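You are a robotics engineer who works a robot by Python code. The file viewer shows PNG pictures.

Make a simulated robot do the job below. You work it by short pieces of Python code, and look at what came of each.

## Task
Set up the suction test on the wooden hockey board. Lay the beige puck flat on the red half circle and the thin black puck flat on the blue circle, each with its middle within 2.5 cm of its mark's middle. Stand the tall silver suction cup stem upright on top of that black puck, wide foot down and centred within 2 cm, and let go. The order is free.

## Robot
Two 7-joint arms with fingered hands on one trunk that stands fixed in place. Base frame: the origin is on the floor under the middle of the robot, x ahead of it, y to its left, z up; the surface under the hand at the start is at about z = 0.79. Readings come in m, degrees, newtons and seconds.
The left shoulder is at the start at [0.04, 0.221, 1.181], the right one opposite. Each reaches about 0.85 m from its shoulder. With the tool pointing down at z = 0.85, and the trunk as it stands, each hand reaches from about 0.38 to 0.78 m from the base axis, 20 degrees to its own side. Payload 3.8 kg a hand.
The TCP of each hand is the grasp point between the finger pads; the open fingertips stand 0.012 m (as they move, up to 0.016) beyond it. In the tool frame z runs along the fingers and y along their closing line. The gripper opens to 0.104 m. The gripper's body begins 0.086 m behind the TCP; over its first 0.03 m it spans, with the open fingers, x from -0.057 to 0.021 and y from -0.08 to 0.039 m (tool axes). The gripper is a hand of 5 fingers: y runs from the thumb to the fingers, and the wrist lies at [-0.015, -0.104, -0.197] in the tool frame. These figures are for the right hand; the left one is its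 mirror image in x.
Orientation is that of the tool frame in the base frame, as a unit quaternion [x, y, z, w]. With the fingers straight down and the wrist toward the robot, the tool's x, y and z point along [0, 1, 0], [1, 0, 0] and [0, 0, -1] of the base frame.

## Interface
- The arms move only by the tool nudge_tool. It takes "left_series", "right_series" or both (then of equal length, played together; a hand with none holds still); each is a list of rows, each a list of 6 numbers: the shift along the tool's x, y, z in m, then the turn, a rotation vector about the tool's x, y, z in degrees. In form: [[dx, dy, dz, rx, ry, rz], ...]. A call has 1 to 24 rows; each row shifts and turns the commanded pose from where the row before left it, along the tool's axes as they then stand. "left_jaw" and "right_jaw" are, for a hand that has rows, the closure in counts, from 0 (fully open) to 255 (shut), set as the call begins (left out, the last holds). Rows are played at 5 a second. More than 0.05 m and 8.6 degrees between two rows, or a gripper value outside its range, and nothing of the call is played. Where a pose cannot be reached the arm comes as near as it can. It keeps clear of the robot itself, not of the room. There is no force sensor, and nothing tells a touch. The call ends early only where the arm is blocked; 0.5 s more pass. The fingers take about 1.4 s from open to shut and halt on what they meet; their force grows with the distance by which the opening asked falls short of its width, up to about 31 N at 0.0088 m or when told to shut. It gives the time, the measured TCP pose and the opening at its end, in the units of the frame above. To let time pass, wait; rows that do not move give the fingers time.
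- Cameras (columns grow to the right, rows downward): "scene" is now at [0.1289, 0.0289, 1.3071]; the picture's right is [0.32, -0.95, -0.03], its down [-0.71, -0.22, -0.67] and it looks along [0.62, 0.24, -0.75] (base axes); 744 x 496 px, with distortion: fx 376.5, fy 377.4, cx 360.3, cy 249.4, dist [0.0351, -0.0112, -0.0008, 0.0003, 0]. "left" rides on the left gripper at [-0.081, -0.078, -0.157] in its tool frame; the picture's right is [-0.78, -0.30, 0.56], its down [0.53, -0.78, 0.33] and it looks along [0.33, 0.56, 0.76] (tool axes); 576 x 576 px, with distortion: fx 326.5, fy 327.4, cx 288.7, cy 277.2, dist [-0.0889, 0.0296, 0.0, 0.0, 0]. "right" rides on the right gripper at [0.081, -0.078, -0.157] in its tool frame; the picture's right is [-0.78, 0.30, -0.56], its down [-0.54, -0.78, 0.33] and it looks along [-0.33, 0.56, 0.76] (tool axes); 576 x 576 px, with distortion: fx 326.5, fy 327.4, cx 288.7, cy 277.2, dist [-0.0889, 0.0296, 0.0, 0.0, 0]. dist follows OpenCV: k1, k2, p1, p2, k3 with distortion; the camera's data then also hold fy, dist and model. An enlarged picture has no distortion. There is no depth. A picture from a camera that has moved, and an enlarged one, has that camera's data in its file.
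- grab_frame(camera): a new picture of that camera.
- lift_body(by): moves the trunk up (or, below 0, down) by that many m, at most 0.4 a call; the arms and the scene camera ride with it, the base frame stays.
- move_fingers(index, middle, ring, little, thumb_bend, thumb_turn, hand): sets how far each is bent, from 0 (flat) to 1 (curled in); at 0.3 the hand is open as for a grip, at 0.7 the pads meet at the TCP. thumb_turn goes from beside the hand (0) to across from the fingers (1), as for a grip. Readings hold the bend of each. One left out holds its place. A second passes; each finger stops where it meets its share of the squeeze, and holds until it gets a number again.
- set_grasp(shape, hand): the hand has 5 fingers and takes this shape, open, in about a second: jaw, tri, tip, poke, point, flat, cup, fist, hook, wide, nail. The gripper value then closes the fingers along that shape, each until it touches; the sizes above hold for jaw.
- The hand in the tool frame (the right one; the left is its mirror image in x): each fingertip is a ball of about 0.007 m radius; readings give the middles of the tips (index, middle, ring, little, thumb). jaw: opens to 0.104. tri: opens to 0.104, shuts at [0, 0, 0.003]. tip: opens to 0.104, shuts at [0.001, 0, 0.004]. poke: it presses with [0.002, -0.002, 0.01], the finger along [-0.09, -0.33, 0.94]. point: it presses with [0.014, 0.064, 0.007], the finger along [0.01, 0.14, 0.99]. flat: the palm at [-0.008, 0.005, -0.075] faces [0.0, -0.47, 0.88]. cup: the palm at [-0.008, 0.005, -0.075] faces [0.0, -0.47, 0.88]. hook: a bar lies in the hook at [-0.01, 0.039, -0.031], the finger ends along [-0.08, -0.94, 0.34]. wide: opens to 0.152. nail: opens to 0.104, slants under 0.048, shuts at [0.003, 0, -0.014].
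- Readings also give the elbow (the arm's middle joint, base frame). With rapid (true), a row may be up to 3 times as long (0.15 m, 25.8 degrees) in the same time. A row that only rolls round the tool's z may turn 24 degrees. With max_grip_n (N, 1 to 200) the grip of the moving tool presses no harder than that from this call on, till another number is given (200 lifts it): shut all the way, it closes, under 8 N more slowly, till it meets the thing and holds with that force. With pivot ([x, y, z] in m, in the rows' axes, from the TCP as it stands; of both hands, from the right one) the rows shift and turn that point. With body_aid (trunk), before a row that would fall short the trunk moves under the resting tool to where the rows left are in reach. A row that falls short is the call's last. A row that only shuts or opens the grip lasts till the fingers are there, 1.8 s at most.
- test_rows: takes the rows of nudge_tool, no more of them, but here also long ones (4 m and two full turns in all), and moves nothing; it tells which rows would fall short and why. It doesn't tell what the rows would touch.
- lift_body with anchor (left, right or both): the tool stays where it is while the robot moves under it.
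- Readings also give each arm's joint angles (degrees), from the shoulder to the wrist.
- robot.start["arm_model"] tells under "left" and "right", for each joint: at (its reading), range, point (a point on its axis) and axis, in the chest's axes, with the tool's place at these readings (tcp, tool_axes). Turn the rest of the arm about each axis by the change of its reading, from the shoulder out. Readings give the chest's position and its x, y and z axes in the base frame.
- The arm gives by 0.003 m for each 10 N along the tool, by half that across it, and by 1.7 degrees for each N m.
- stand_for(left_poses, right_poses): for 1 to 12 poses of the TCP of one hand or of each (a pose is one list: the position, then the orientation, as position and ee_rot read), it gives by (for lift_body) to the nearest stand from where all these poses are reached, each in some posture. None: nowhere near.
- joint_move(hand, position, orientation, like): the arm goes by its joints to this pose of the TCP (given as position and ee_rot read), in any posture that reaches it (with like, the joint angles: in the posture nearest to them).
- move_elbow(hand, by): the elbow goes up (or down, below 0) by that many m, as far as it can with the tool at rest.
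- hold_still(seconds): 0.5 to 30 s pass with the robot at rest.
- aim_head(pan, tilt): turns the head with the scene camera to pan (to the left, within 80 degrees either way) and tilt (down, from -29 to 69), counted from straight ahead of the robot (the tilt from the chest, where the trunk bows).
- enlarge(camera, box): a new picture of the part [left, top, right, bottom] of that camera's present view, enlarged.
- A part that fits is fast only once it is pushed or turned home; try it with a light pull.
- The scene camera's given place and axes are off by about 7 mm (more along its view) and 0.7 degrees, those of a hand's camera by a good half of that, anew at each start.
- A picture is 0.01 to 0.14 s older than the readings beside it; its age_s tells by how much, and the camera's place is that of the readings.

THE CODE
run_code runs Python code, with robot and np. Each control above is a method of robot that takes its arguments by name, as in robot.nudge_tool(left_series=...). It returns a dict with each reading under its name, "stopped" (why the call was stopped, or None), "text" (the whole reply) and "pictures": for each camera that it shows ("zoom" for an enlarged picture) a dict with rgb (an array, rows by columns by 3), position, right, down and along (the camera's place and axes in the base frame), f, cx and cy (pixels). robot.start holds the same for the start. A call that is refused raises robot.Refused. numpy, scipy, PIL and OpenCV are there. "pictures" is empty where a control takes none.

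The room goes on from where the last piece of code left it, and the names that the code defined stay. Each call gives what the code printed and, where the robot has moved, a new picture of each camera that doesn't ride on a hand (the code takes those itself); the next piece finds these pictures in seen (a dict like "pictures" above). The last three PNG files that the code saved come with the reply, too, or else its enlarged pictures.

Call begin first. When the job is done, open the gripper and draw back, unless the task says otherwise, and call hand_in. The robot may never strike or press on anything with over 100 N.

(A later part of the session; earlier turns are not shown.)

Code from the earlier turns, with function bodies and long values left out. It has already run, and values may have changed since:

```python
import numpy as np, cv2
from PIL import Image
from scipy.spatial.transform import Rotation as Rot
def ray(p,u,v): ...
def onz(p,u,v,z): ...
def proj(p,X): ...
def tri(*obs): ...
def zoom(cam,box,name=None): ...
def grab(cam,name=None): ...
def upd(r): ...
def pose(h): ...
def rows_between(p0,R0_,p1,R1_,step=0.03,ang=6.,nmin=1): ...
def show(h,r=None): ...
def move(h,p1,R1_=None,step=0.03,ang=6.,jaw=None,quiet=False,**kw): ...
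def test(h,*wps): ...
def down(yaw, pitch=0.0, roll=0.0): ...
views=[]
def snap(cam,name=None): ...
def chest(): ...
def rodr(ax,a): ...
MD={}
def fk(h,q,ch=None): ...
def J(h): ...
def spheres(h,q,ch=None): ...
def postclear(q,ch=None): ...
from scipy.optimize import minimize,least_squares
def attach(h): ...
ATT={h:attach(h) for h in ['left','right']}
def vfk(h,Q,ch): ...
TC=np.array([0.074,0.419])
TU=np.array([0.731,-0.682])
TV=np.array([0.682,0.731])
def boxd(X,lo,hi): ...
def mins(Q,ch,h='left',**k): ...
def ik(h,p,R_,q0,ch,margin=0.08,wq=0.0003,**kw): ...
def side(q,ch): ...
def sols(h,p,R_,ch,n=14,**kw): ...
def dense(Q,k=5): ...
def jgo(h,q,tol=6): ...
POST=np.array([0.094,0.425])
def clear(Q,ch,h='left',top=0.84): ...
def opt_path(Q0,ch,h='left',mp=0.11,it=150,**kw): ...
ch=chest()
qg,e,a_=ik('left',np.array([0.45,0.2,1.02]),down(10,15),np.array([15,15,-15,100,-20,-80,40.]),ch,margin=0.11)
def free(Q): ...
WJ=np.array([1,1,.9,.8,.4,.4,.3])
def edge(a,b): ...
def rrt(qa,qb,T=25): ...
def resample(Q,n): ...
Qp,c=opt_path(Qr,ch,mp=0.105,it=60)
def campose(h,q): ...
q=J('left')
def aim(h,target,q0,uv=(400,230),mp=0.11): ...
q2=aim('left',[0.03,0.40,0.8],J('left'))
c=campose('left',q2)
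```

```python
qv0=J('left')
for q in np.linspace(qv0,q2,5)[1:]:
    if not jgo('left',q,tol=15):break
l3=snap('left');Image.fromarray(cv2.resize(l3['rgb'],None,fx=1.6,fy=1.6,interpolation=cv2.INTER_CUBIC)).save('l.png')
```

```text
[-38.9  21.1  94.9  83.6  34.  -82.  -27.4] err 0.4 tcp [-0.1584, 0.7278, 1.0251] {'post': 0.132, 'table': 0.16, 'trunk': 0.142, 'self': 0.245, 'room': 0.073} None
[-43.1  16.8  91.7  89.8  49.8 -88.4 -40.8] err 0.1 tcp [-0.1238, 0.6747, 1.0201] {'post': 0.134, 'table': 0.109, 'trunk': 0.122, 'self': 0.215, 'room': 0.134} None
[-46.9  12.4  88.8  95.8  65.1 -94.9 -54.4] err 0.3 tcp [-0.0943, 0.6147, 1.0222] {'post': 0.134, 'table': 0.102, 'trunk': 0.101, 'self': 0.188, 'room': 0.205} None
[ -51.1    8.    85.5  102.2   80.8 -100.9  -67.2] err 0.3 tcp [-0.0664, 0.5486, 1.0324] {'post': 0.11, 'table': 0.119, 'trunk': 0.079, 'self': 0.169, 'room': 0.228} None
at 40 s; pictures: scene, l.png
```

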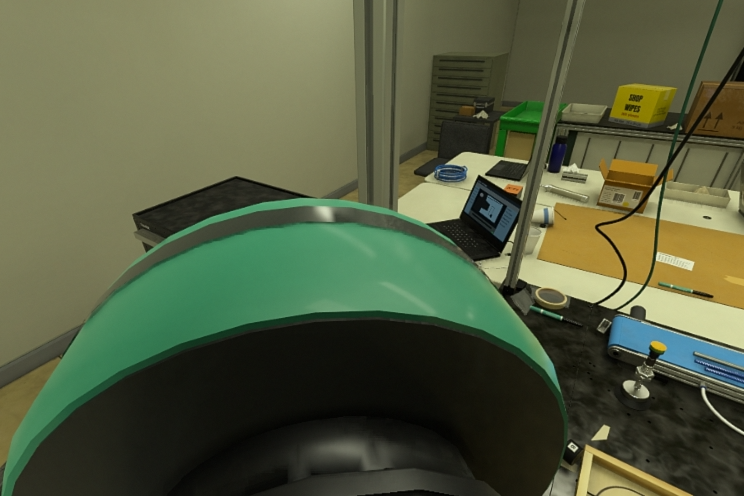

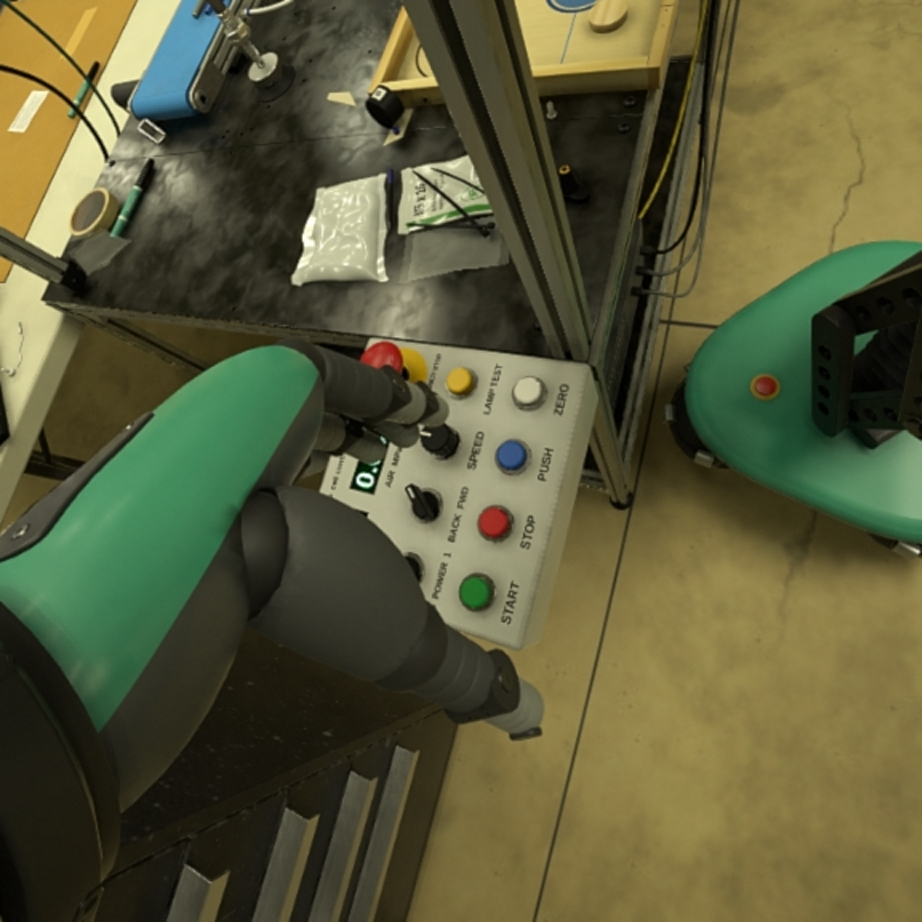

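```python
for nm,uv in dict(postbase=(568,350),panelc=(596,368),panel2=(524,648),edge=(658,95),edge2=(628,240)).items():
    X=onz(l3,uv[0]/1.6,uv[1]/1.6,0.79);print(nm,X,(X[:2]-TC)@TU,(X[:2]-TC)@TV)
for uv in [(408,0),(515,0),(540,325),(588,330)]:
    o,d=ray(l3,uv[0]/1.6,uv[1]/1.6);print(o+d*(0.094-o[0])/d[0])
def clear(Q,ch,h='left',top=0.82):
    X,T,R=vfk(h,Q,ch);S,link,lab=ATT[h];r=S[:,3];o={}
    o['post']=np.linalg.norm(X[...,:2]-POST,axis=-1)-r-0.022
    Y=np.stack([(X[...,:2]-TC)@TU,(X[...,:2]-TC)@TV,X[...,2]],-1)
    o['table']=np.minimum(boxd(Y,np.array([0,-0.005,-1.]),np.array([1.15,0.8,top])),boxd(Y,np.array([-0.28,-0.01,0.]),np.array([0,0.25,0.85])))-r
    C=(X-ch[0])@ch[1];k=lab!='upper'
    o['trunk']=(boxd(C,np.array([-0.3,-0.15,-1.2]),np.array([0.13,0.15,0.35]))-r)[:,k]
    k=link>=5;u=np.where(lab=='upper')[0][::2]
    o['self']=(np.linalg.norm(X[:,k,None]-X[:,None,u],axis=-1)-r[k][:,None]-r[u][None]).reshape(len(X),-1)
    o['room']=np.minimum(np.minimum(0.9-np.abs(X[...,1]),X[...,0]+0.52),1.75-X[...,2])-r
    return o
def opt_path(Q0,ch,h='left',mp=0.1,it=40,outer=5,**kw):
    Q0=np.array(Q0,float);n=len(Q0);rng=MD[h]['rng']
    def pen(Q):
        c=clear(Q,ch,h,**kw);lim=np.maximum(18-np.minimum(Q-rng[:,0],rng[:,1]-Q),0)
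        return 3*(np.maximum(mp-c['post'],0)**2).sum(1)+3*(np.maximum(0.07-c['table'],0)**2).sum(1)+2*(np.maximum(0.04-c['trunk'],0)**2).sum(1)+(np.maximum(0.04-c['self'],0)**2).sum(1)+(np.maximum(0.03-c['room'],0)**2).sum(1)+1e-5*(lim**2).sum(1)
    def f(x):
        Q=np.vstack([Q0[0],x.reshape(-1,7),Q0[-1]]);D=np.diff(Q,axis=0)*WJ;ks=1.5e-6*n
        Qi=Q[1:-1];big=np.vstack([Qi]+[Qi+0.05*np.eye(7)[j] for j in range(7)]);pp=pen(big).reshape(8,-1)
        g=((pp[1:]-pp[0])/0.05).T+ks*2*(D[:-1]-D[1:])*WJ
        return (pp[0].sum()+ks*(D**2).sum())*1e3,g.ravel()*1e3
    for k in range(outer):
        x0=Q0[1:-1].ravel();lo=np.maximum(np.tile(rng[:,0]+4,n-2),x0-3/np.tile(WJ,n-2));hi=np.minimum(np.tile(rng[:,1]-4,n-2),x0+3/np.tile(WJ,n-2))
        s=minimize(f,x0,jac=True,method='L-BFGS-B',bounds=list(zip(lo,hi)),options=dict(maxiter=it))
        Q0=resample(np.vstack([Q0[0],s.x.reshape(-1,7),Q0[-1]]),n)
    return Q0,s.fun
W0=np.array([J('left'),[-48,9,80,70,30,-60,-30],[-45,8,60,50,0,-40,-5],[-45,9,25,50,0,-40,0],[-48,11,3,70,0,-70,10],[-48,12,0,100,0,-90,15],[-35,11,-3,122,0,-85,15],qg])
Qr=resample(W0,50);print(mins(dense(Qr),ch))
Qp,c=opt_path(Qr,ch,it=15,outer=10);print(c,mins(dense(Qp),ch))
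for q in Qp[::2]: print(q.round(0),fk('left',q)[2].round(2),fk('left',q)[0][3].round(2),fk('left',q)[0][5].round(2),list(mins(q,ch).values()))
```

```text
postbase [0.0939 0.4446 0.79  ] -0.0029239354780948557 0.0323080694579522
panelc [0.0648 0.4345 0.79  ] -0.01729664331275159 0.005016114874809828
panel2 [-0.1015  0.6045  0.79  ] -0.2547851496395634 0.015896996048700377
edge [0.2784 0.2204 0.79  ] 0.28487542241875097 -0.005777148098662096
edge2 [0.1545 0.3414 0.79  ] 0.11173323829450521 -0.00181385136835839
[0.094  0.4574 1.1008]
[0.094  0.418  1.0766]
[0.094  0.4592 0.853 ]
[0.094  0.4223 0.8009]
{'post': 0.062, 'table': -0.016, 'trunk': -0.011, 'self': 0.162, 'room': 0.105}
62.51776704478364 {'post': 0.093, 'table': 0.059, 'trunk': 0.024, 'self': 0.16, 'room': 0.173}
[ -51.    8.   86.  102.   81. -101.  -67.] [-0.07  0.55  1.03] [-0.21  0.29  1.21] [-0.13  0.61  1.24] [0.108, 0.148, 0.079, 0.169, 0.232]
[-50.   8.  84.  98.  69. -91. -59.] [-0.09  0.59  1.  ] [-0.21  0.29  1.2 ] [-0.13  0.61  1.21] [0.136, 0.105, 0.081, 0.185, 0.235]
[-50.   9.  82.  93.  57. -82. -51.] [-0.14  0.62  0.97] [-0.2   0.29  1.2 ] [-0.14  0.62  1.19] [0.136, 0.072, 0.082, 0.206, 0.199]
[-50.   9.  79.  88.  45. -73. -44.] [-0.19  0.64  0.94] [-0.2   0.29  1.2 ] [-0.16  0.62  1.16] [0.136, 0.068, 0.082, 0.228, 0.173]
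[-50.   8.  75.  83.  36. -67. -37.] [-0.24  0.63  0.91] [-0.21  0.29  1.2 ] [-0.17  0.61  1.12] [0.136, 0.069, 0.076, 0.233, 0.184]
[-51.   6.  70.  78.  28. -63. -30.] [-0.28  0.59  0.87] [-0.21  0.28  1.2 ] [-0.19  0.58  1.07] [0.136, 0.068, 0.066, 0.23, 0.205]
[-51.   4.  63.  75.  22. -61. -24.] [-0.3   0.55  0.83] [-0.2   0.27  1.19] [-0.19  0.55  1.02] [0.136, 0.069, 0.056, 0.229, 0.189]
[-50.   3.  55.  72.  16. -58. -18.] [-0.3   0.51  0.8 ] [-0.2   0.26  1.19] [-0.18  0.52  0.98] [0.136, 0.069, 0.048, 0.227, 0.189]
[-49.   3.  48.  71.  11. -57. -11.] [-0.29  0.48  0.77] [-0.2   0.26  1.18] [-0.16  0.49  0.95] [0.136, 0.07, 0.045, 0.226, 0.202]
[-49.   3.  40.  72.   6. -57.  -4.] [-0.28  0.45  0.75] [-0.19  0.25  1.18] [-0.14  0.45  0.93] [0.124, 0.074, 0.043, 0.226, 0.216]
[-50.   3.  32.  72.   1. -60.   3.] [-0.27  0.42  0.75] [-0.19  0.25  1.18] [-0.12  0.42  0.91] [0.104, 0.083, 0.041, 0.228, 0.223]
[-50.   3.  24.  73.  -3. -64.  11.] [-0.28  0.39  0.75] [-0.2   0.25  1.18] [-0.11  0.38  0.89] [0.098, 0.095, 0.039, 0.232, 0.223]
[-51.   4.  17.  75.  -6. -70.  19.] [-0.27  0.36  0.75] [-0.2   0.25  1.18] [-0.09  0.35  0.88] [0.098, 0.105, 0.038, 0.237, 0.229]
[-50.   5.  11.  79.  -8. -76.  28.] [-0.24  0.33  0.75] [-0.19  0.25  1.18] [-0.06  0.31  0.89] [0.098, 0.11, 0.037, 0.243, 0.254]
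[-49.   5.   6.  85.  -8. -84.  40.] [-0.2   0.3   0.76] [-0.19  0.25  1.18] [-0.02  0.29  0.9 ] [0.098, 0.11, 0.037, 0.248, 0.266]
[-48.   5.   3.  91.  -6. -90.  53.] [-0.15  0.28  0.77] [-0.18  0.25  1.17] [0.02 0.27 0.91] [0.098, 0.106, 0.038, 0.253, 0.273]
[-45.   6.   2.  98.  -1. -95.  60.] [-0.08  0.25  0.78] [-0.17  0.25  1.16] [0.07 0.26 0.94] [0.095, 0.091, 0.032, 0.249, 0.284]
[-41.   6.   1. 105.   4. -97.  49.] [-0.01  0.22  0.8 ] [-0.16  0.25  1.15] [0.12 0.25 0.98] [0.094, 0.081, 0.024, 0.239, 0.298]
[-39.   8.   0. 110.   9. -99.  32.] [0.02 0.22 0.83] [-0.15  0.26  1.15] [0.15 0.25 1.01] [0.099, 0.064, 0.031, 0.229, 0.298]
[ -38.    9.   -1.  117.   13. -101.   17.] [0.06 0.21 0.86] [-0.14  0.27  1.14] [0.17 0.24 1.05] [0.114, 0.06, 0.035, 0.21, 0.298]
[ -34.   10.   -3.  123.   15. -101.    3.] [0.11 0.19 0.89] [-0.13  0.27  1.13] [0.2  0.23 1.09] [0.12, 0.064, 0.032, 0.189, 0.298]
[-28.   9.  -6. 127.  16. -96.   2.] [0.19 0.16 0.92] [-0.1   0.27  1.12] [0.23 0.21 1.14] [0.127, 0.064, 0.035, 0.17, 0.298]
[-22.   9.  -7. 126.   9. -87.   9.] [0.27 0.16 0.93] [-0.07  0.26  1.11] [0.25 0.2  1.15] [0.126, 0.07, 0.039, 0.162, 0.298]
[-17.   9.  -8. 125.   0. -77.  16.] [0.35 0.18 0.96] [-0.05  0.26  1.1 ] [0.27 0.2  1.17] [0.121, 0.108, 0.042, 0.16, 0.298]
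[-13.   9.  -9. 123.  -9. -67.  22.] [0.42 0.2  0.99] [-0.02  0.26  1.1 ] [0.29 0.19 1.18] [0.114, 0.154, 0.043, 0.161, 0.298]
at 40 s; pictures: none, as the robot has not moved
```

```python
POST=np.array([0.094,0.432])
for i in range(2,27,2):
    if not jgo('left',Qp[i],tol=8):print('halt',i);break
l4=snap('left','l.png')
```

```text
[-49.4   8.4  84.4  97.7  69.  -92.2 -59.4] err 1.0 tcp [-0.093, 0.5853, 0.9955] {'post': 0.139, 'table': 0.106, 'trunk': 0.081, 'self': 0.185, 'room': 0.231} None
[-48.8   8.9  82.7  92.8  56.6 -82.3 -51.8] err 1.0 tcp [-0.1365, 0.6214, 0.9641] {'post': 0.14, 'table': 0.071, 'trunk': 0.083, 'self': 0.205, 'room': 0.195} None
[-48.7   8.6  80.7  88.2  44.3 -73.8 -45. ] err 1.5 tcp [-0.1881, 0.6424, 0.9394] {'post': 0.139, 'table': 0.068, 'trunk': 0.082, 'self': 0.226, 'room': 0.169} None
[-50.2   7.6  75.1  83.   35.8 -67.1 -37.1] err 0.3 tcp [-0.2363, 0.6277, 0.9023] {'post': 0.141, 'table': 0.071, 'trunk': 0.076, 'self': 0.233, 'room': 0.181} None
[-51.5   5.9  69.2  78.4  28.6 -62.9 -29.9] err 0.9 tcp [-0.2823, 0.5916, 0.8672] {'post': 0.141, 'table': 0.069, 'trunk': 0.067, 'self': 0.23, 'room': 0.204} None
[-50.4   3.9  63.1  74.7  21.3 -60.8 -24.1] err 0.4 tcp [-0.3022, 0.5478, 0.8288] {'post': 0.141, 'table': 0.069, 'trunk': 0.055, 'self': 0.229, 'room': 0.188} None
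[-49.8   2.6  55.8  72.3  16.1 -58.4 -17.7] err 0.4 tcp [-0.3053, 0.5081, 0.7961] {'post': 0.139, 'table': 0.068, 'trunk': 0.047, 'self': 0.227, 'room': 0.189} None
[-49.3   2.7  48.1  71.4  10.9 -57.1 -11.4] err 0.7 tcp [-0.2935, 0.4815, 0.7691] {'post': 0.14, 'table': 0.067, 'trunk': 0.045, 'self': 0.226, 'room': 0.201} None
[-48.7   2.4  40.6  71.6   5.1 -57.7  -4.1] err 0.8 tcp [-0.2791, 0.4517, 0.7522] {'post': 0.123, 'table': 0.072, 'trunk': 0.04, 'self': 0.226, 'room': 0.216} None
[-49.7   3.   32.1  72.5   0.8 -60.3   3.5] err 0.3 tcp [-0.2754, 0.4207, 0.7441] {'post': 0.105, 'table': 0.082, 'trunk': 0.04, 'self': 0.228, 'room': 0.222} None
[-50.3   3.5  24.2  72.9  -3.4 -64.4  10.9] err 0.2 tcp [-0.2784, 0.3886, 0.7444] {'post': 0.102, 'table': 0.095, 'trunk': 0.039, 'self': 0.232, 'room': 0.221} None
[-51.    3.7  16.9  75.5  -7.  -69.8  18.8] err 0.5 tcp [-0.2709, 0.358, 0.7484] {'post': 0.102, 'table': 0.105, 'trunk': 0.036, 'self': 0.237, 'room': 0.229} None
[-50.2   3.5  11.7  79.1  -9.2 -76.1  27. ] err 1.1 tcp [-0.2429, 0.3323, 0.752] {'post': 0.101, 'table': 0.107, 'trunk': 0.033, 'self': 0.242, 'room': 0.254} None
at 51 s; pictures: scene, l.png
```

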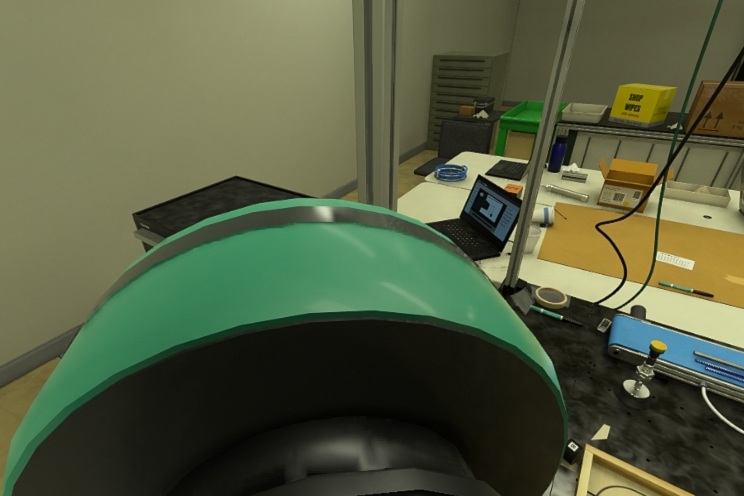

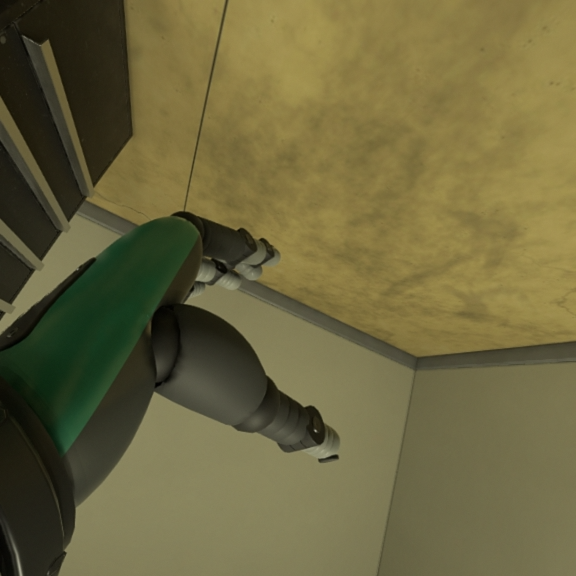

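```python
for i in list(range(28,49,2))+[49]:
    if not jgo('left',Qp[i],tol=8):print('halt',i);break
upd(robot.aim_head(pan=22,tilt=52))
l4=snap('left','l.png')
```

```text
[-49.1   4.2   6.8  84.3  -8.8 -83.3  39.1] err 0.7 tcp [-0.2035, 0.3033, 0.758] {'post': 0.102, 'table': 0.107, 'trunk': 0.034, 'self': 0.248, 'room': 0.267} None
[-47.6  14.3  -4.6  91.1   2.8 -91.   60.6] err 8.9 tcp [-0.15, 0.2782, 0.7663] {'post': 0.102, 'table': 0.104, 'trunk': 0.039, 'self': 0.253, 'room': 0.278} None
halt 30
at 55 s; pictures: scene, l.png
```

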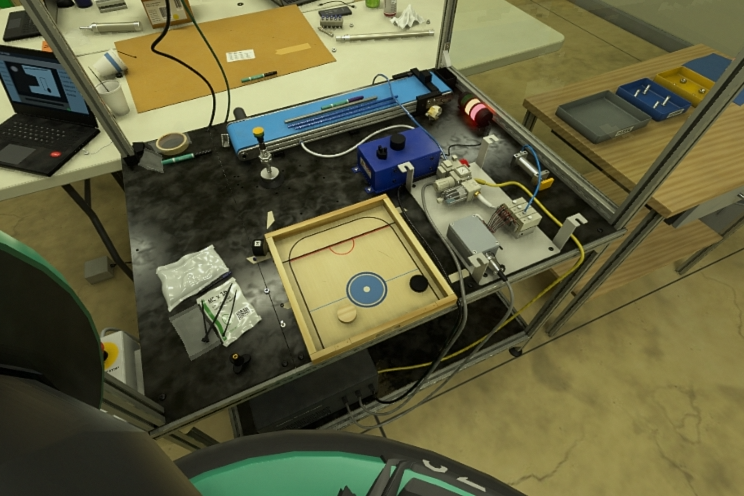

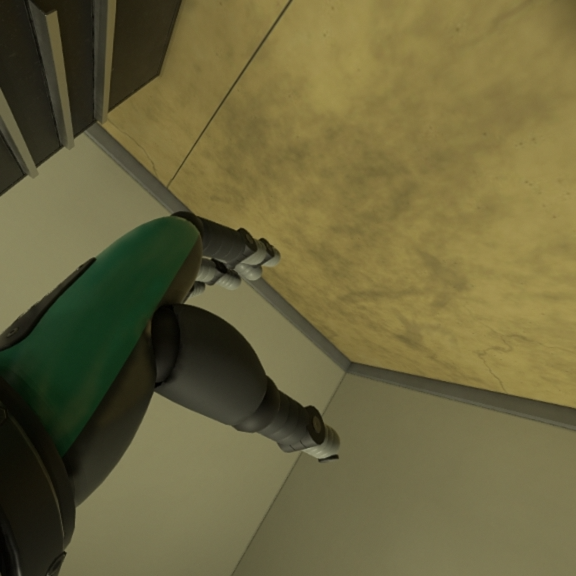

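```python
for i in list(range(32,49,2))+[49]:
    ok=jgo('left',Qp[i],tol=18);m=mins(J('left'),chest())
    if not ok or m['post']<0.06 or m['table']<0.035:print('halt',i);break
l4=snap('left','l.png')
```

```text
[-45.   11.9  -3.   98.6   4.4 -95.4  66. ] err 6.1 tcp [-0.0794, 0.249, 0.7777] {'post': 0.099, 'table': 0.089, 'trunk': 0.032, 'self': 0.248, 'room': 0.287} None
[-41.2  13.5  -4.  104.8  10.8 -96.6  55.7] err 7.5 tcp [-0.0149, 0.2225, 0.7989] {'post': 0.097, 'table': 0.08, 'trunk': 0.025, 'self': 0.238, 'room': 0.297} None
[-39.7   7.9   0.4 110.8   9.  -99.6  32.1] err 0.4 tcp [0.0228, 0.2179, 0.8284] {'post': 0.102, 'table': 0.062, 'trunk': 0.032, 'self': 0.228, 'room': 0.298} None
[ -37.4   12.3   -2.8  116.9   15.4 -100.9   19.6] err 2.9 tcp [0.0588, 0.2052, 0.8593] {'post': 0.114, 'table': 0.059, 'trunk': 0.035, 'self': 0.21, 'room': 0.298} None
Traceback (most recent call last):
  File "code28", line 3, in <module>
    ok=jgo('left',Qp[i],tol=18);m=mins(J('left'),chest())
  File "code10", line 18, in jgo
    r=upd(robot.joint_move(hand=h,position=[float(x) for x in T],orientation=[float(x) for x in Rot.from_matrix(R).as_quat()],like=[float(x) for x in q]))
          ~~~~~~~~~~~~~~~~^^^^^^^^^^^^^^^^^^^^^^^^^^^^^^^^^^^^^^^^^^^^^^^^^^^^^^^^^^^^^^^^^^^^^^^^^^^^^^^^^^^^^^^^^^^^^^^^^^^^^^^^^^^^^^^^^^^^^^^^^^^^^^^
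Refused: it found no way there; nothing moved
at 59 s; pictures: scene
```

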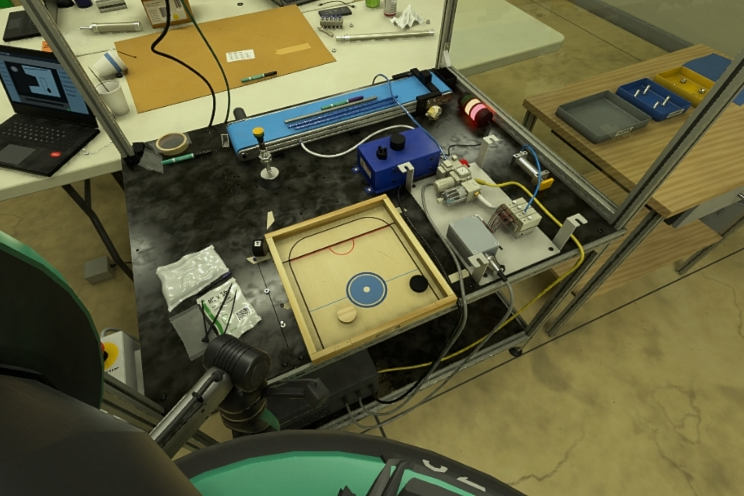

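```python
ch=chest()
Qc=np.array([J('left'),[-33,12,-1,122,10,-100,18],[-27,12,-2,126,8,-95,16],[-20,11,-4,126,4,-86,18],[-13,11,-6,124,-3,-74,22],[-8,11,-10,122,-12,-63,26]])
for q in dense(Qc,2): print(q.round(0),fk('left',q)[2].round(2),mins(q,ch))
if min(mins(dense(Qc),ch)['table'],mins(dense(Qc),ch)['post']-0.04)>0.035:
  for q in Qc[1:]:
    ok=jgo('left',q,tol=18);m=mins(J('left'),chest())
    if not ok or m['post']<0.06 or m['table']<0.03:print('halt');break
l4=snap('left','l.png')
```

```text
[ -37.   12.   -3.  117.   15. -101.   20.] [0.06 0.2  0.86] {'post': 0.114, 'table': 0.059, 'trunk': 0.035, 'self': 0.21, 'room': 0.298}
[ -35.   12.   -2.  119.   13. -100.   19.] [0.09 0.22 0.87] {'post': 0.111, 'table': 0.041, 'trunk': 0.045, 'self': 0.2, 'room': 0.298}
[ -33.   12.   -1.  122.   10. -100.   18.] [0.13 0.23 0.88] {'post': 0.108, 'table': 0.018, 'trunk': 0.056, 'self': 0.19, 'room': 0.298}
[-30.  12.  -2. 124.   9. -98.  17.] [0.17 0.22 0.9 ] {'post': 0.109, 'table': 0.018, 'trunk': 0.059, 'self': 0.18, 'room': 0.298}
[-27.  12.  -2. 126.   8. -95.  16.] [0.21 0.22 0.91] {'post': 0.11, 'table': 0.04, 'trunk': 0.063, 'self': 0.171, 'room': 0.298}
[-24.  12.  -3. 126.   6. -90.  17.] [0.26 0.22 0.93] {'post': 0.111, 'table': 0.06, 'trunk': 0.061, 'self': 0.167, 'room': 0.298}
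[-20.  11.  -4. 126.   4. -86.  18.] [0.3  0.21 0.94] {'post': 0.114, 'table': 0.085, 'trunk': 0.058, 'self': 0.163, 'room': 0.298}
[-16.  11.  -5. 125.   0. -80.  20.] [0.35 0.21 0.96] {'post': 0.111, 'table': 0.113, 'trunk': 0.059, 'self': 0.161, 'room': 0.298}
[-13.  11.  -6. 124.  -3. -74.  22.] [0.4  0.21 0.99] {'post': 0.107, 'table': 0.146, 'trunk': 0.059, 'self': 0.161, 'room': 0.298}
[-10.  11.  -8. 123.  -8. -68.  24.] [0.43 0.21 1.01] {'post': 0.105, 'table': 0.166, 'trunk': 0.056, 'self': 0.161, 'room': 0.298}
[ -8.  11. -10. 122. -12. -63.  26.] [0.46 0.2  1.03] {'post': 0.103, 'table': 0.183, 'trunk': 0.055, 'self': 0.162, 'room': 0.298}
at 59 s; pictures: l.png
```

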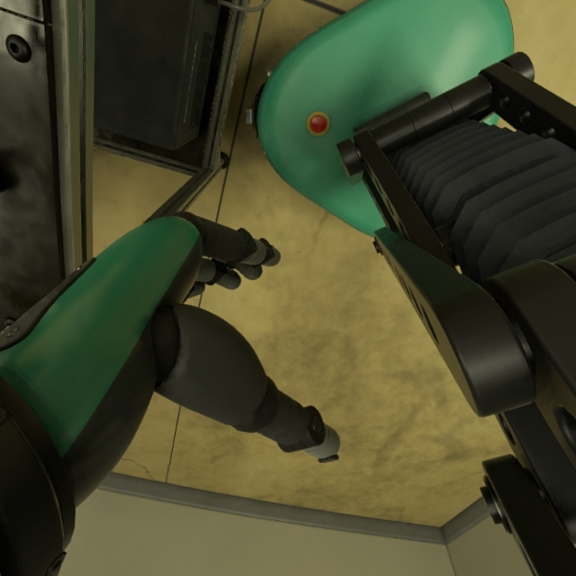

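```python
Qc=np.array([J('left'),[-37,12,-1,126,10,-100,18],[-31,12,-2,132,8,-96,16],[-22,11,-4,131,4,-86,18],[-13,11,-6,126,-3,-74,22],[-8,11,-10,122,-12,-63,26]])
print(mins(dense(Qc),ch))
if min(mins(dense(Qc),ch)['table'],mins(dense(Qc),ch)['post']-0.04)>0.035:
  for q in Qc[1:]:
    ok=jgo('left',q,tol=18);m=mins(J('left'),chest())
    if not ok or m['post']<0.06 or m['table']<0.03:print('halt');break
l4=snap('left','l.png')
```

```text
{'post': 0.103, 'table': 0.034, 'trunk': 0.035, 'self': 0.145, 'room': 0.298}
at 59 s; pictures: l.png
```

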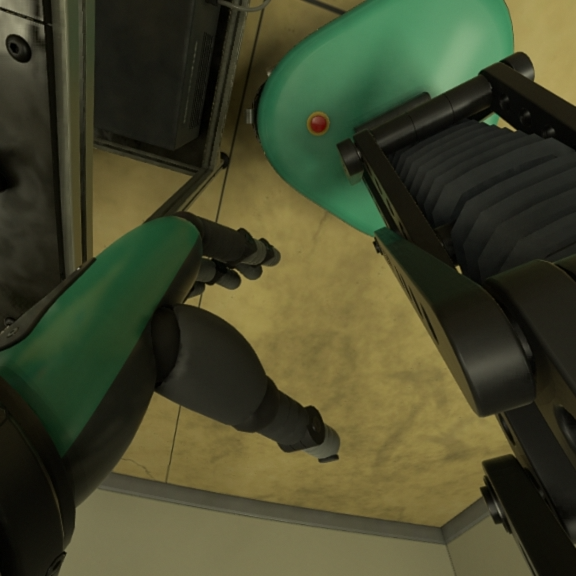

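```python
for q in Qc[1:]:
    ok=jgo('left',q,tol=18);m=mins(J('left'),chest())
    if not ok or m['post']<0.06 or m['table']<0.02:print('halt');break
l4=snap('left','l.png')
```

```text
[ -36.8   12.4   -1.1  126.    10.5 -100.2   18.2] err 0.5 tcp [0.1108, 0.2215, 0.8927] {'post': 0.112, 'table': 0.037, 'trunk': 0.05, 'self': 0.176, 'room': 0.299} None
[-30.9  12.4  -2.2 132.1   8.2 -96.3  16.2] err 0.4 tcp [0.194, 0.2151, 0.9317] {'post': 0.113, 'table': 0.059, 'trunk': 0.057, 'self': 0.147, 'room': 0.299} None
[-22.   12.3  -4.3 131.1   4.7 -85.7  18.9] err 1.3 tcp [0.3004, 0.2042, 0.9638] {'post': 0.112, 'table': 0.11, 'trunk': 0.058, 'self': 0.144, 'room': 0.299} None
[-12.4  10.9  -5.9 125.6  -2.7 -74.5  21.6] err 0.6 tcp [0.3996, 0.212, 0.999] {'post': 0.108, 'table': 0.162, 'trunk': 0.058, 'self': 0.155, 'room': 0.299} None
[ -7.7  12.8 -11.2 122.2 -12.  -63.9  28.1] err 2.1 tcp [0.4585, 0.2026, 1.0325] {'post': 0.094, 'table': 0.183, 'trunk': 0.059, 'self': 0.162, 'room': 0.299} None
at 65 s; pictures: scene, l.png
```

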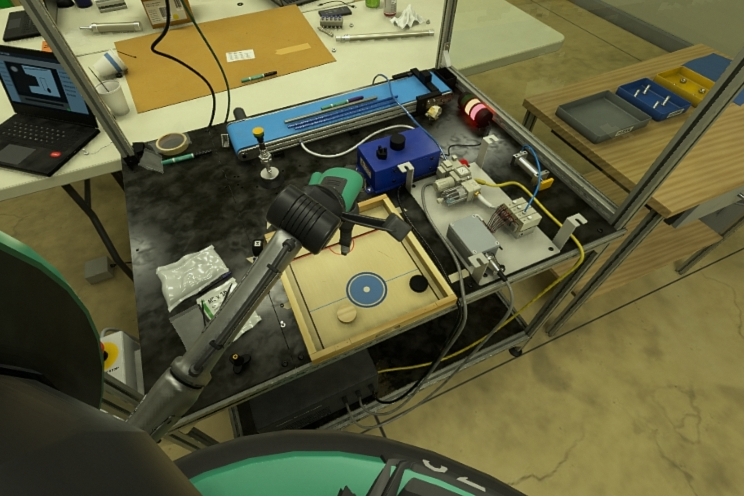

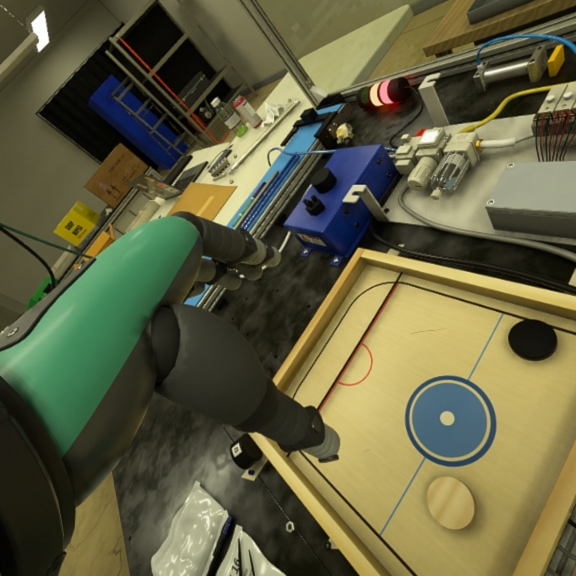

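```python
print(J('left'))
for rows in [[[0,0,0,0,0,0]],[[0,0,0.01,0,0,0]],[[0,0,-0.005,0,0,0]]*2]:
    r=upd(robot.nudge_tool(left_series=rows));m=mins(J('left'),chest());print(J('left'),r['left_elbow'],m['post'],r['clock'])
    if m['post']<0.06:break
```

```text
[ -7.7  12.8 -11.2 122.2 -12.  -63.9  28.1]
[ -7.7  12.8 -11.2 122.1 -12.  -63.8  28.1] [0.0009, 0.2794, 1.1003] 0.094 65.3
[ -7.7  12.7 -11.3 120.4 -12.4 -62.2  28.5] [0.0009, 0.2794, 1.1003] 0.095 66.0
[ -7.7  12.7 -11.2 122.2 -12.2 -63.9  28. ] [0.0009, 0.2794, 1.1003] 0.095 66.7
at 67 s; pictures: scene
```

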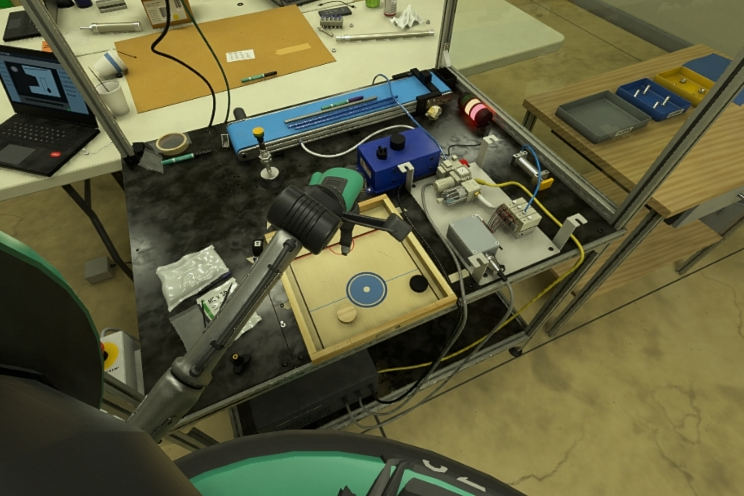

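```python
def goj(h,p,R_,nstep=None,mp=0.06,dry=False,margin=0.1,q0=None,tmin=0.02):
    ch=chest();qa=J(h);q,e,a_=ik(h,np.array(p,float),R_,qa if q0 is None else np.array(q0,float),ch,margin=margin)
    Q=np.linspace(qa,q,25);X,T,R=vfk(h,Q,ch);c=clear(Q,ch,h);arm=ATT[h][1]<6
    m=dict(post=c['post'].min().round(3),table=c['table'][:,arm].min().round(3),trunk=c['trunk'].min().round(3),lowtcp=T[:,2].min().round(3))
    print('plan',q.round(0),round(e,4),round(a_,1),{k:float(v) for k,v in m.items()})
    if e>0.002 or a_>1 or m['post']<mp or m['table']<tmin: print('NOT RUN');return False
    if dry:return True
    n=nstep or max(1,int(np.ceil(np.abs((q-qa)*WJ).max()/20)))
    for qq in np.linspace(qa,q,n+1)[1:]:
        if not jgo(h,qq,tol=15) or mins(J(h),chest(),h)['post']<0.04: print('HALT');return False
    return True
cal=[l4];ims=[]
for P,R_ in [([0.47,0.25,0.97],down(-35)),([0.45,0.27,0.95],down(-65)),([0.46,0.17,0.95],down(0)),([0.50,0.16,0.94],down(45,-10))]:
    if not goj('left',P,R_):continue
    upd(robot.hold_still(seconds=0.5));z=snap('left');cal.append(z);ims.append(z['rgb'])
Image.fromarray(np.hstack(ims)).save('l.png')
```

```text
plan [  8.   4.  13.  98.  29. -81. -46.] 0.0 0.0 {'post': 0.091, 'table': 0.222, 'trunk': 0.038, 'lowtcp': 0.97}
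[  0.3  10.    0.  109.9   9.4 -72.3  -7.8] err 1.5 tcp [0.4643, 0.2464, 0.9858] {'post': 0.084, 'table': 0.147, 'trunk': 0.06, 'self': 0.204, 'room': 0.299} None
[  6.6  11.9   7.2  98.1  34.8 -77.3 -40.1] err 7.6 tcp [0.4704, 0.2496, 0.9707] {'post': 0.064, 'table': 0.131, 'trunk': 0.073, 'self': 0.227, 'room': 0.299} None
plan [ 16.   4.  21.  85.  35. -97. -81.] 0.0 0.0 {'post': 0.065, 'table': 0.208, 'trunk': 0.039, 'lowtcp': 0.95}
[ 13.7   9.5  15.5  85.2  42.1 -93.6 -76.5] err 7.2 tcp [0.4497, 0.2708, 0.9499] {'post': 0.071, 'table': 0.11, 'trunk': 0.065, 'self': 0.182, 'room': 0.299} None
plan [ -1.   5.  -9. 106.  -2. -68.  11.] 0.0 0.0 {'post': 0.071, 'table': 0.195, 'trunk': 0.029, 'lowtcp': 0.928}
[  6.5   8.5   2.   95.5  21.  -80.7 -31.6] err 1.4 tcp [0.4438, 0.234, 0.9278] {'post': 0.084, 'table': 0.076, 'trunk': 0.053, 'self': 0.239, 'room': 0.3} None
[  0.1   8.9 -11.9 105.9   0.  -68.1  14.8] err 4.1 tcp [0.4603, 0.1691, 0.9499] {'post': 0.097, 'table': 0.109, 'trunk': 0.048, 'self': 0.208, 'room': 0.3} None
plan [ 19.   5. -21.  85. -13. -89.  64.] 0.0 0.0 {'post': 0.096, 'table': 0.201, 'trunk': 0.029, 'lowtcp': 0.935}
[ 18.8   3.2 -19.6  84.2 -14.7 -88.8  62.8] err 1.8 tcp [0.4999, 0.16, 0.94] {'post': 0.12, 'table': 0.088, 'trunk': 0.021, 'self': 0.254, 'room': 0.299} None
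at 77 s; pictures: scene
```

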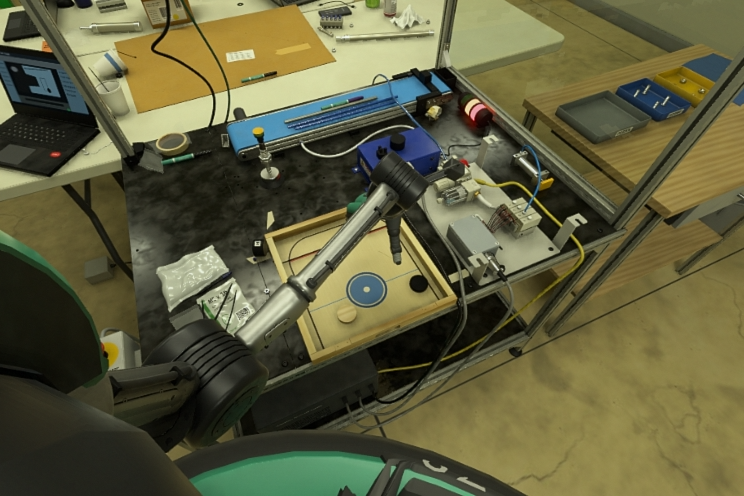

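```python
Image.fromarray(np.vstack([np.hstack(ims[:2]),np.hstack(ims[2:])])).save('l.png')
BO=np.array([0.50,0.21])
def ortho(z,zh,c=BO,half=0.2,res=0.001):
    n=int(round(2*half/res));g=(np.arange(n)-(n-1)/2)*res
    U,V=np.meshgrid(g,-g);XY=c+U[...,None]*TU+V[...,None]*TV
    X=np.concatenate([XY,np.full((n,n,1),zh)],-1).reshape(-1,3)
    uv=proj(z,X).reshape(n,n,2).astype(np.float32)
    return cv2.remap(z['rgb'],uv[...,0],uv[...,1],cv2.INTER_CUBIC)
def o2w(u,v,zh,c=BO,half=0.2,res=0.001):
    n=int(round(2*half/res));return np.r_[c+(u-(n-1)/2)*res*TU-(v-(n-1)/2)*res*TV,zh]
for i,v in enumerate(views): print(i,v['cam'],v['position'],v['along'].round(2))
sel=[views[i] for i in (0,1,2,4,5)]+cal
os_=[ortho(v,0.80) for v in sel]
Image.fromarray(np.vstack([np.hstack(os_[:4]),np.hstack(os_[4:8]),np.hstack(os_[8:10]+[os_[0]*0]*2)])).save('o.png')
```

```text
0 right [0.3882 0.1077 1.2585] [ 0.56 -0.33 -0.76]
1 left [0.2992 0.3787 1.1947] [ 0.55  0.33 -0.76]
2 scene [0.1289 0.0289 1.3071] [ 0.62  0.24 -0.75]
3 scene [0.129  0.029  1.3071] [ 0.62  0.24 -0.75]
4 left [0.3421 0.2479 1.1787] [ 0.56  0.33 -0.76]
5 left [0.3258 0.2593 1.1673] [ 0.65  0.11 -0.76]
6 left [0.3182 0.2587 1.1642] [ 0.64  0.1  -0.76]
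7 scene [0.0895 0.0903 1.3411] [ 0.34  0.82 -0.46]
8 scene [0.0928 0.0838 1.4013] [0.43 0.89 0.13]
9 scene [0.1467 0.0253 1.3789] [ 0.96  0.26 -0.1 ]
10 scene [ 0.1208 -0.0716  1.3551] [ 0.65 -0.68 -0.33]
11 left [0.31   0.3366 1.1914] [ 0.56  0.34 -0.76]
12 scene [0.0867 0.0629 1.2938] [ 0.24  0.47 -0.85]
13 scene [0.0635 0.0961 1.3351] [ 0.1   0.85 -0.51]
14 left [0.2909 0.4012 1.196 ] [ 0.55  0.37 -0.75]
15 left [0.2109 0.5405 1.2384] [ 0.47  0.54 -0.7 ]
16 left [0.2114 0.539  1.2889] [ 0.47  0.54 -0.7 ]
17 left [-0.0109  0.6415  1.3302] [ 0.15  0.72 -0.68]
18 left [-0.0109  0.6418  1.4783] [ 0.15  0.72 -0.67]
19 left [-0.1167  0.5026  1.2127] [ 0.41  0.14 -0.9 ]
20 left [-0.0776  0.2483  0.7987] [-0.79  0.46 -0.41]
21 left [0.0281 0.2244 0.8146] [-0.85  0.36 -0.39]
22 left [0.17   0.1428 1.005 ] [-0.45  0.26 -0.86]
23 left [0.17   0.1428 1.005 ] [-0.45  0.26 -0.86]
24 left [0.3543 0.1035 1.1611] [ 0.68  0.45 -0.58]
25 left [0.3589 0.2276 1.1277] [ 0.65 -0.04 -0.76]
26 left [0.3418 0.3057 1.1075] [ 0.54 -0.36 -0.76]
27 left [0.3813 0.0882 1.107 ] [ 0.56  0.33 -0.76]
28 left [0.5216 0.0681 1.1079] [ 0.05  0.53 -0.85]
at 77 s; pictures: l.png, o.png
```

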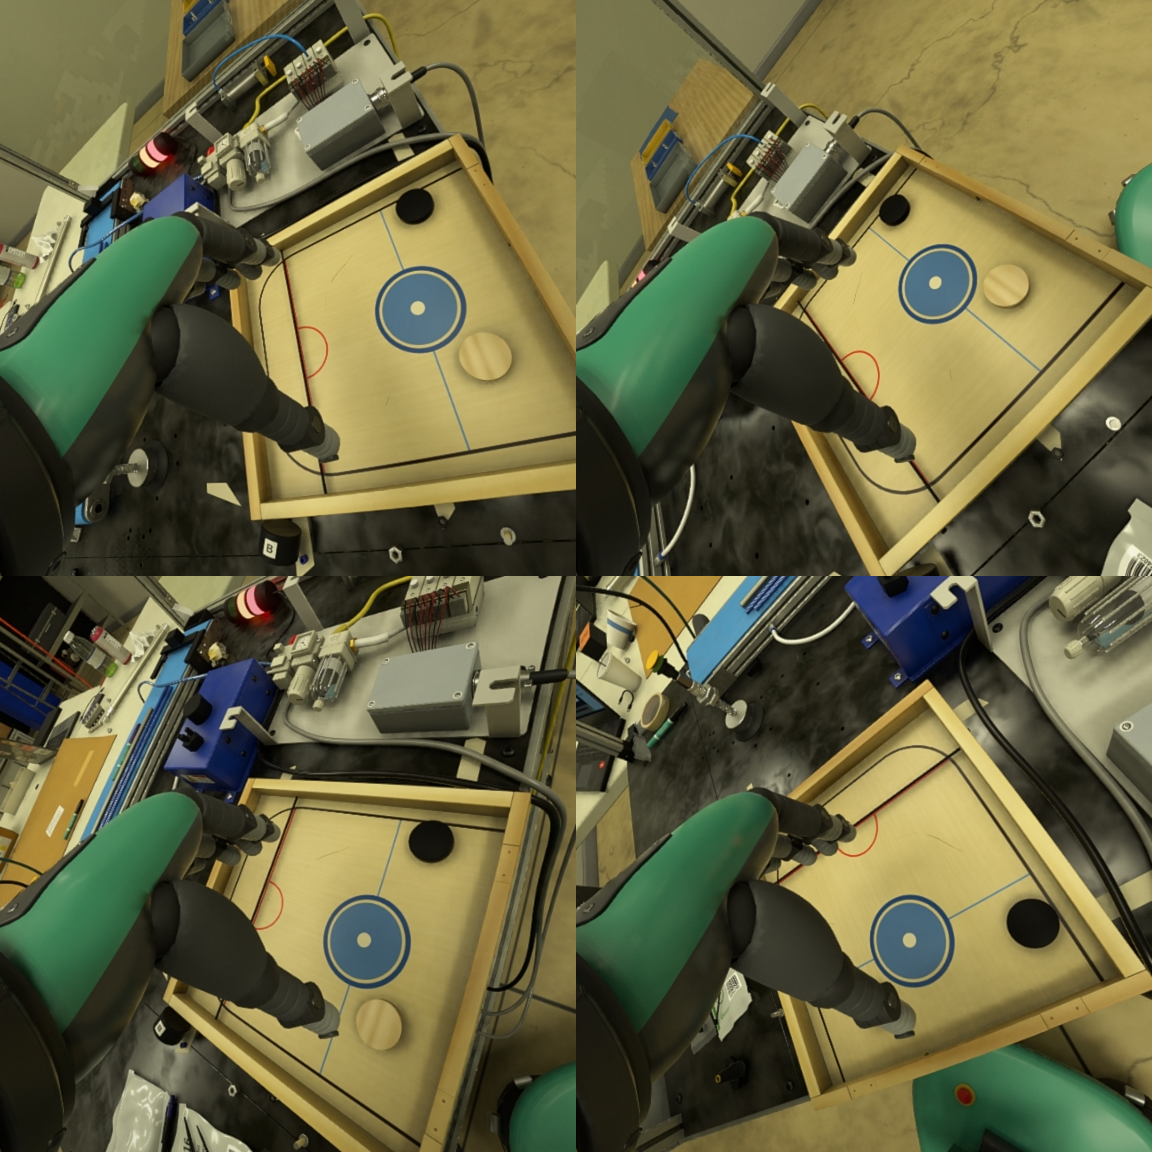

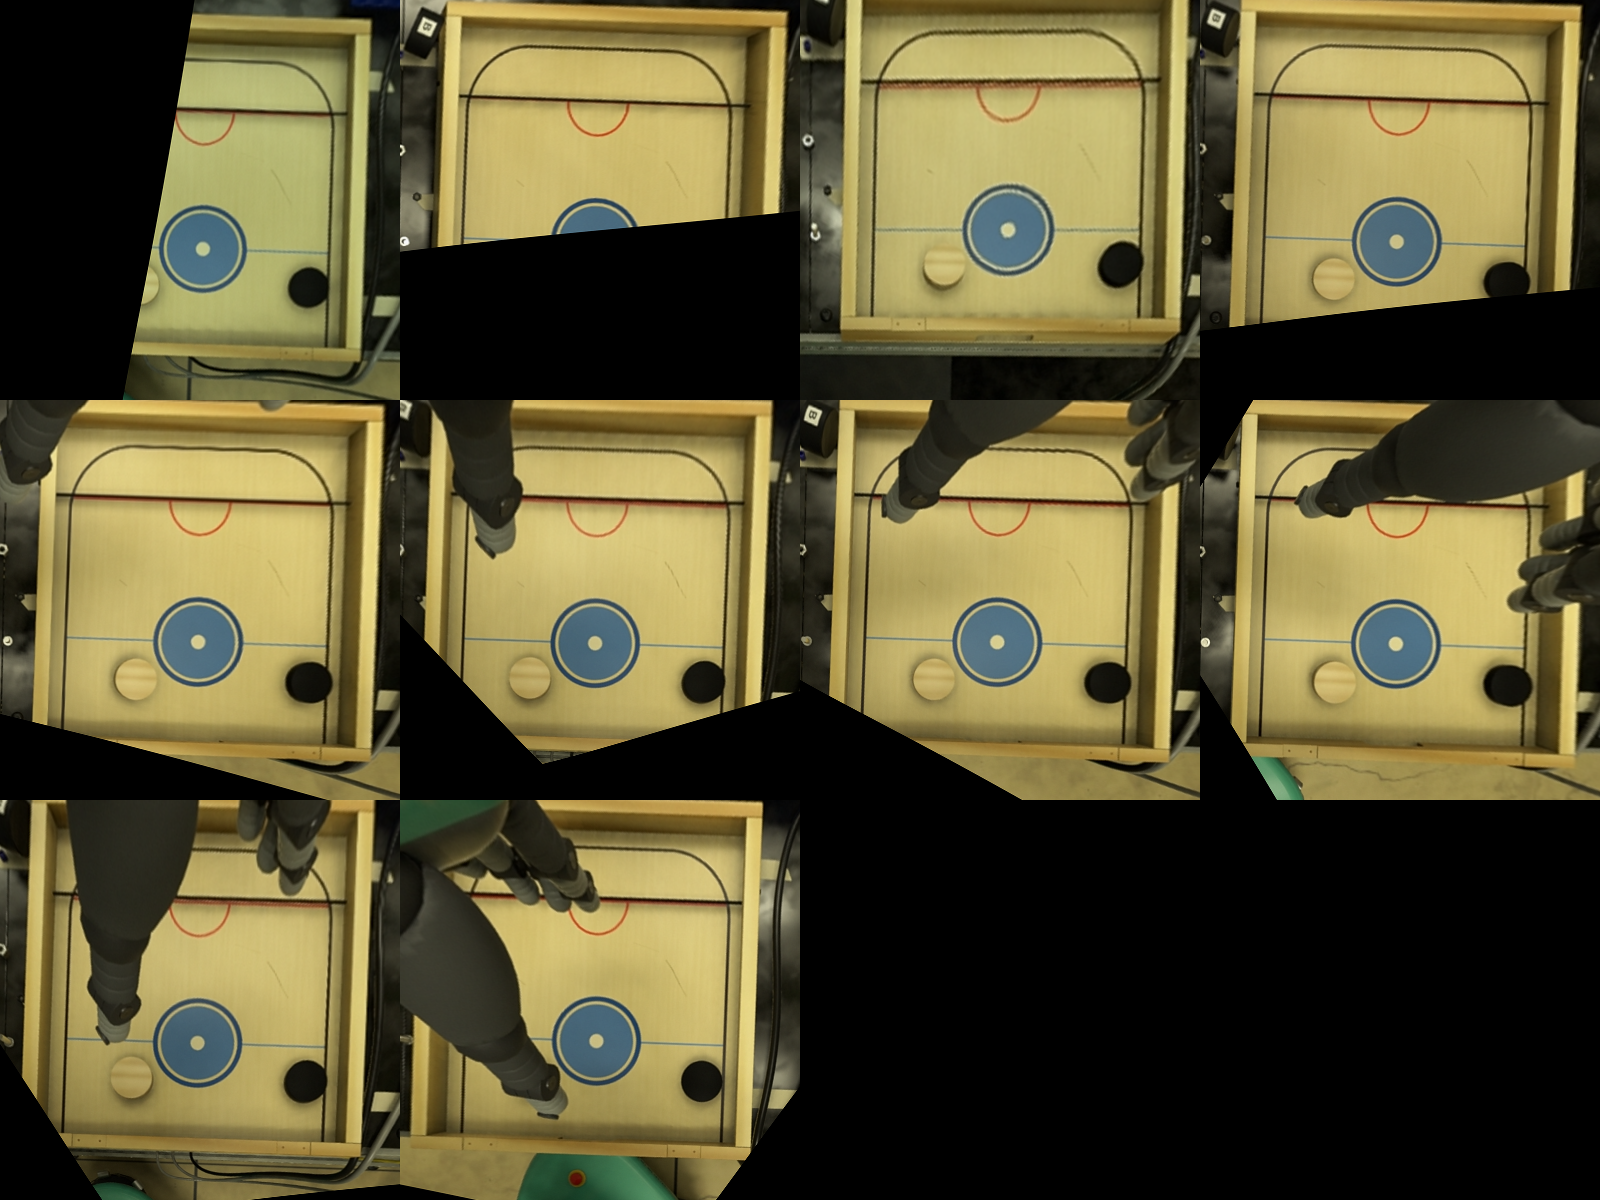

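```python
def gray(a): return cv2.GaussianBlur(cv2.cvtColor(a,cv2.COLOR_RGB2GRAY).astype(np.float32),(0,0),0.8)
feat={'dot':(198,242,16),'arc':(200,132,20),'bl':(68,238,11),'br':(326,246,9),'cl':(92,62,17),'cr':(312,66,17),'scr':(279,178,16),'ringL':(155,241,12),'ringR':(242,244,12)}
ref=gray(ortho(views[5],0.80))
use=[0,1,2,4,5,6,11,14,24,25,26,27,28]
obs=[]
for vi in use:
    g=gray(ortho(views[vi],0.80));got=[]
    for k,(u,v,w) in feat.items():
        hh=10 if k=='arc' else w
        T=ref[v-hh:v+hh+1,u-w:u+w+1];S_=18 if views[vi]['cam']!='left' else 7
        reg=g[v-hh-S_:v+hh+1+S_,u-w-S_:u+w+1+S_];M=cv2.matchTemplate(reg,T,cv2.TM_CCOEFF_NORMED);_,mx,_,(x,y)=cv2.minMaxLoc(M)
        if mx<0.88 or x in(0,2*S_) or y in (0,2*S_):continue
        dx=(M[y,x+1]-M[y,x-1])/(2*(2*M[y,x]-M[y,x+1]-M[y,x-1]));dy=(M[y+1,x]-M[y-1,x])/(2*(2*M[y,x]-M[y+1,x]-M[y-1,x]))
        obs.append((vi,k,proj(views[vi],o2w(u+x-S_+dx,v+y-S_+dy,0.80))[0]));got.append(k)
    print(vi,got)
def corr(z,d):
    M=np.stack([z['right'],z['down'],z['along']],1);M2=M@Rot.from_rotvec(d[3:]).as_matrix()
    o=dict(z);o['position']=np.array(z['position'])+M@d[:3];o['right'],o['down'],o['along']=M2.T;return o
keys=list(feat);cams=['left','right','scene']
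def unpack(x): return {c:x[6*i:6*i+6] for i,c in enumerate(cams)},x[18],x[19:19+2*len(keys)].reshape(-1,2),x[19+2*len(keys):].reshape(-1,6)
def res(x):
    D,zh,XY,E=unpack(x);r=[]
    cv={vi:corr(views[vi],D[views[vi]['cam']]+E[i]) for i,vi in enumerate(use)}
    for vi,k,uv in obs: r+=list((proj(cv[vi],[*XY[keys.index(k)],zh])[0]-uv)/0.4)
    for c in cams: s=1 if c=='scene' else 0.55;r+=list(D[c][:3]/(0.005*s))+list(D[c][3:]/(0.008*s))
    r+=list((E[:,:3]/0.0005).ravel())+list((E[:,3:]/0.0015).ravel())
    return np.array(r)
x0=np.r_[np.zeros(18),0.80,np.array([o2w(u,v,0)[:2] for u,v,w in feat.values()]).ravel(),np.zeros(6*len(use))]
s=least_squares(res,x0,x_scale=0.001,loss='soft_l1');D,ZB,XY,E=unpack(s.x)
cov=np.linalg.inv(s.jac.T@s.jac);sd=np.sqrt(np.diag(cov))
print(D,ZB,sd[18],sd[:6],dict(zip(keys,XY)),np.sqrt(np.mean(s.fun[:2*len(obs)]**2))*0.4,np.abs(E).max(0))
def C(z,cam=None): return corr(z,D[cam or z['cam']])
```

```text
0 ['dot', 'arc', 'br', 'cr', 'scr', 'ringR']
1 ['arc', 'cl', 'cr', 'scr']
2 ['dot', 'arc', 'bl', 'br', 'cl', 'scr', 'ringL', 'ringR']
4 ['dot', 'arc', 'bl', 'br', 'cl', 'cr', 'scr', 'ringL', 'ringR']
5 ['dot', 'arc', 'bl', 'br', 'cl', 'cr', 'scr', 'ringL', 'ringR']
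6 ['dot', 'arc', 'bl', 'br', 'cl', 'cr', 'scr', 'ringL', 'ringR']
11 ['arc', 'bl', 'cl', 'cr', 'scr', 'ringL']
14 ['arc', 'cl', 'cr']
24 ['dot', 'arc', 'bl', 'br', 'cr', 'scr', 'ringL', 'ringR']
25 ['dot', 'arc', 'bl', 'br', 'scr', 'ringL', 'ringR']
26 ['dot', 'arc', 'bl', 'br', 'cl', 'scr', 'ringL', 'ringR']
27 ['dot', 'arc', 'bl', 'br', 'scr', 'ringL', 'ringR']
28 ['dot', 'arc', 'br', 'cr', 'ringL', 'ringR']
{'left': array([ 0.0028,  0.0006,  0.0028, -0.0068,  0.0008, -0.0001]), 'right': array([-0.0019, -0.0013, -0.0069,  0.0038, -0.0045,  0.0006]), 'scene': array([-0.0015,  0.0042,  0.0005, -0.0216, -0.003 ,  0.0184])} 0.7936430716946767 0.002177090980114982 [0.0014 0.001  0.0017 0.0021 0.0021 0.0018] {'dot': array([0.4674, 0.1807]), 'arc': array([0.5438, 0.2603]), 'bl': array([0.3746, 0.2723]), 'br': array([0.5582, 0.0907]), 'cl': array([0.5126, 0.3858]), 'cr': array([0.6704, 0.2324]), 'scr': array([0.5702, 0.1727]), 'ringL': array([0.4365, 0.2107]), 'ringR': array([0.4983, 0.1493])} 0.1738025051398055 [0.0004 0.0004 0.0005 0.0012 0.0015 0.001 ]
at 77 s; pictures: none, as the robot has not moved
```

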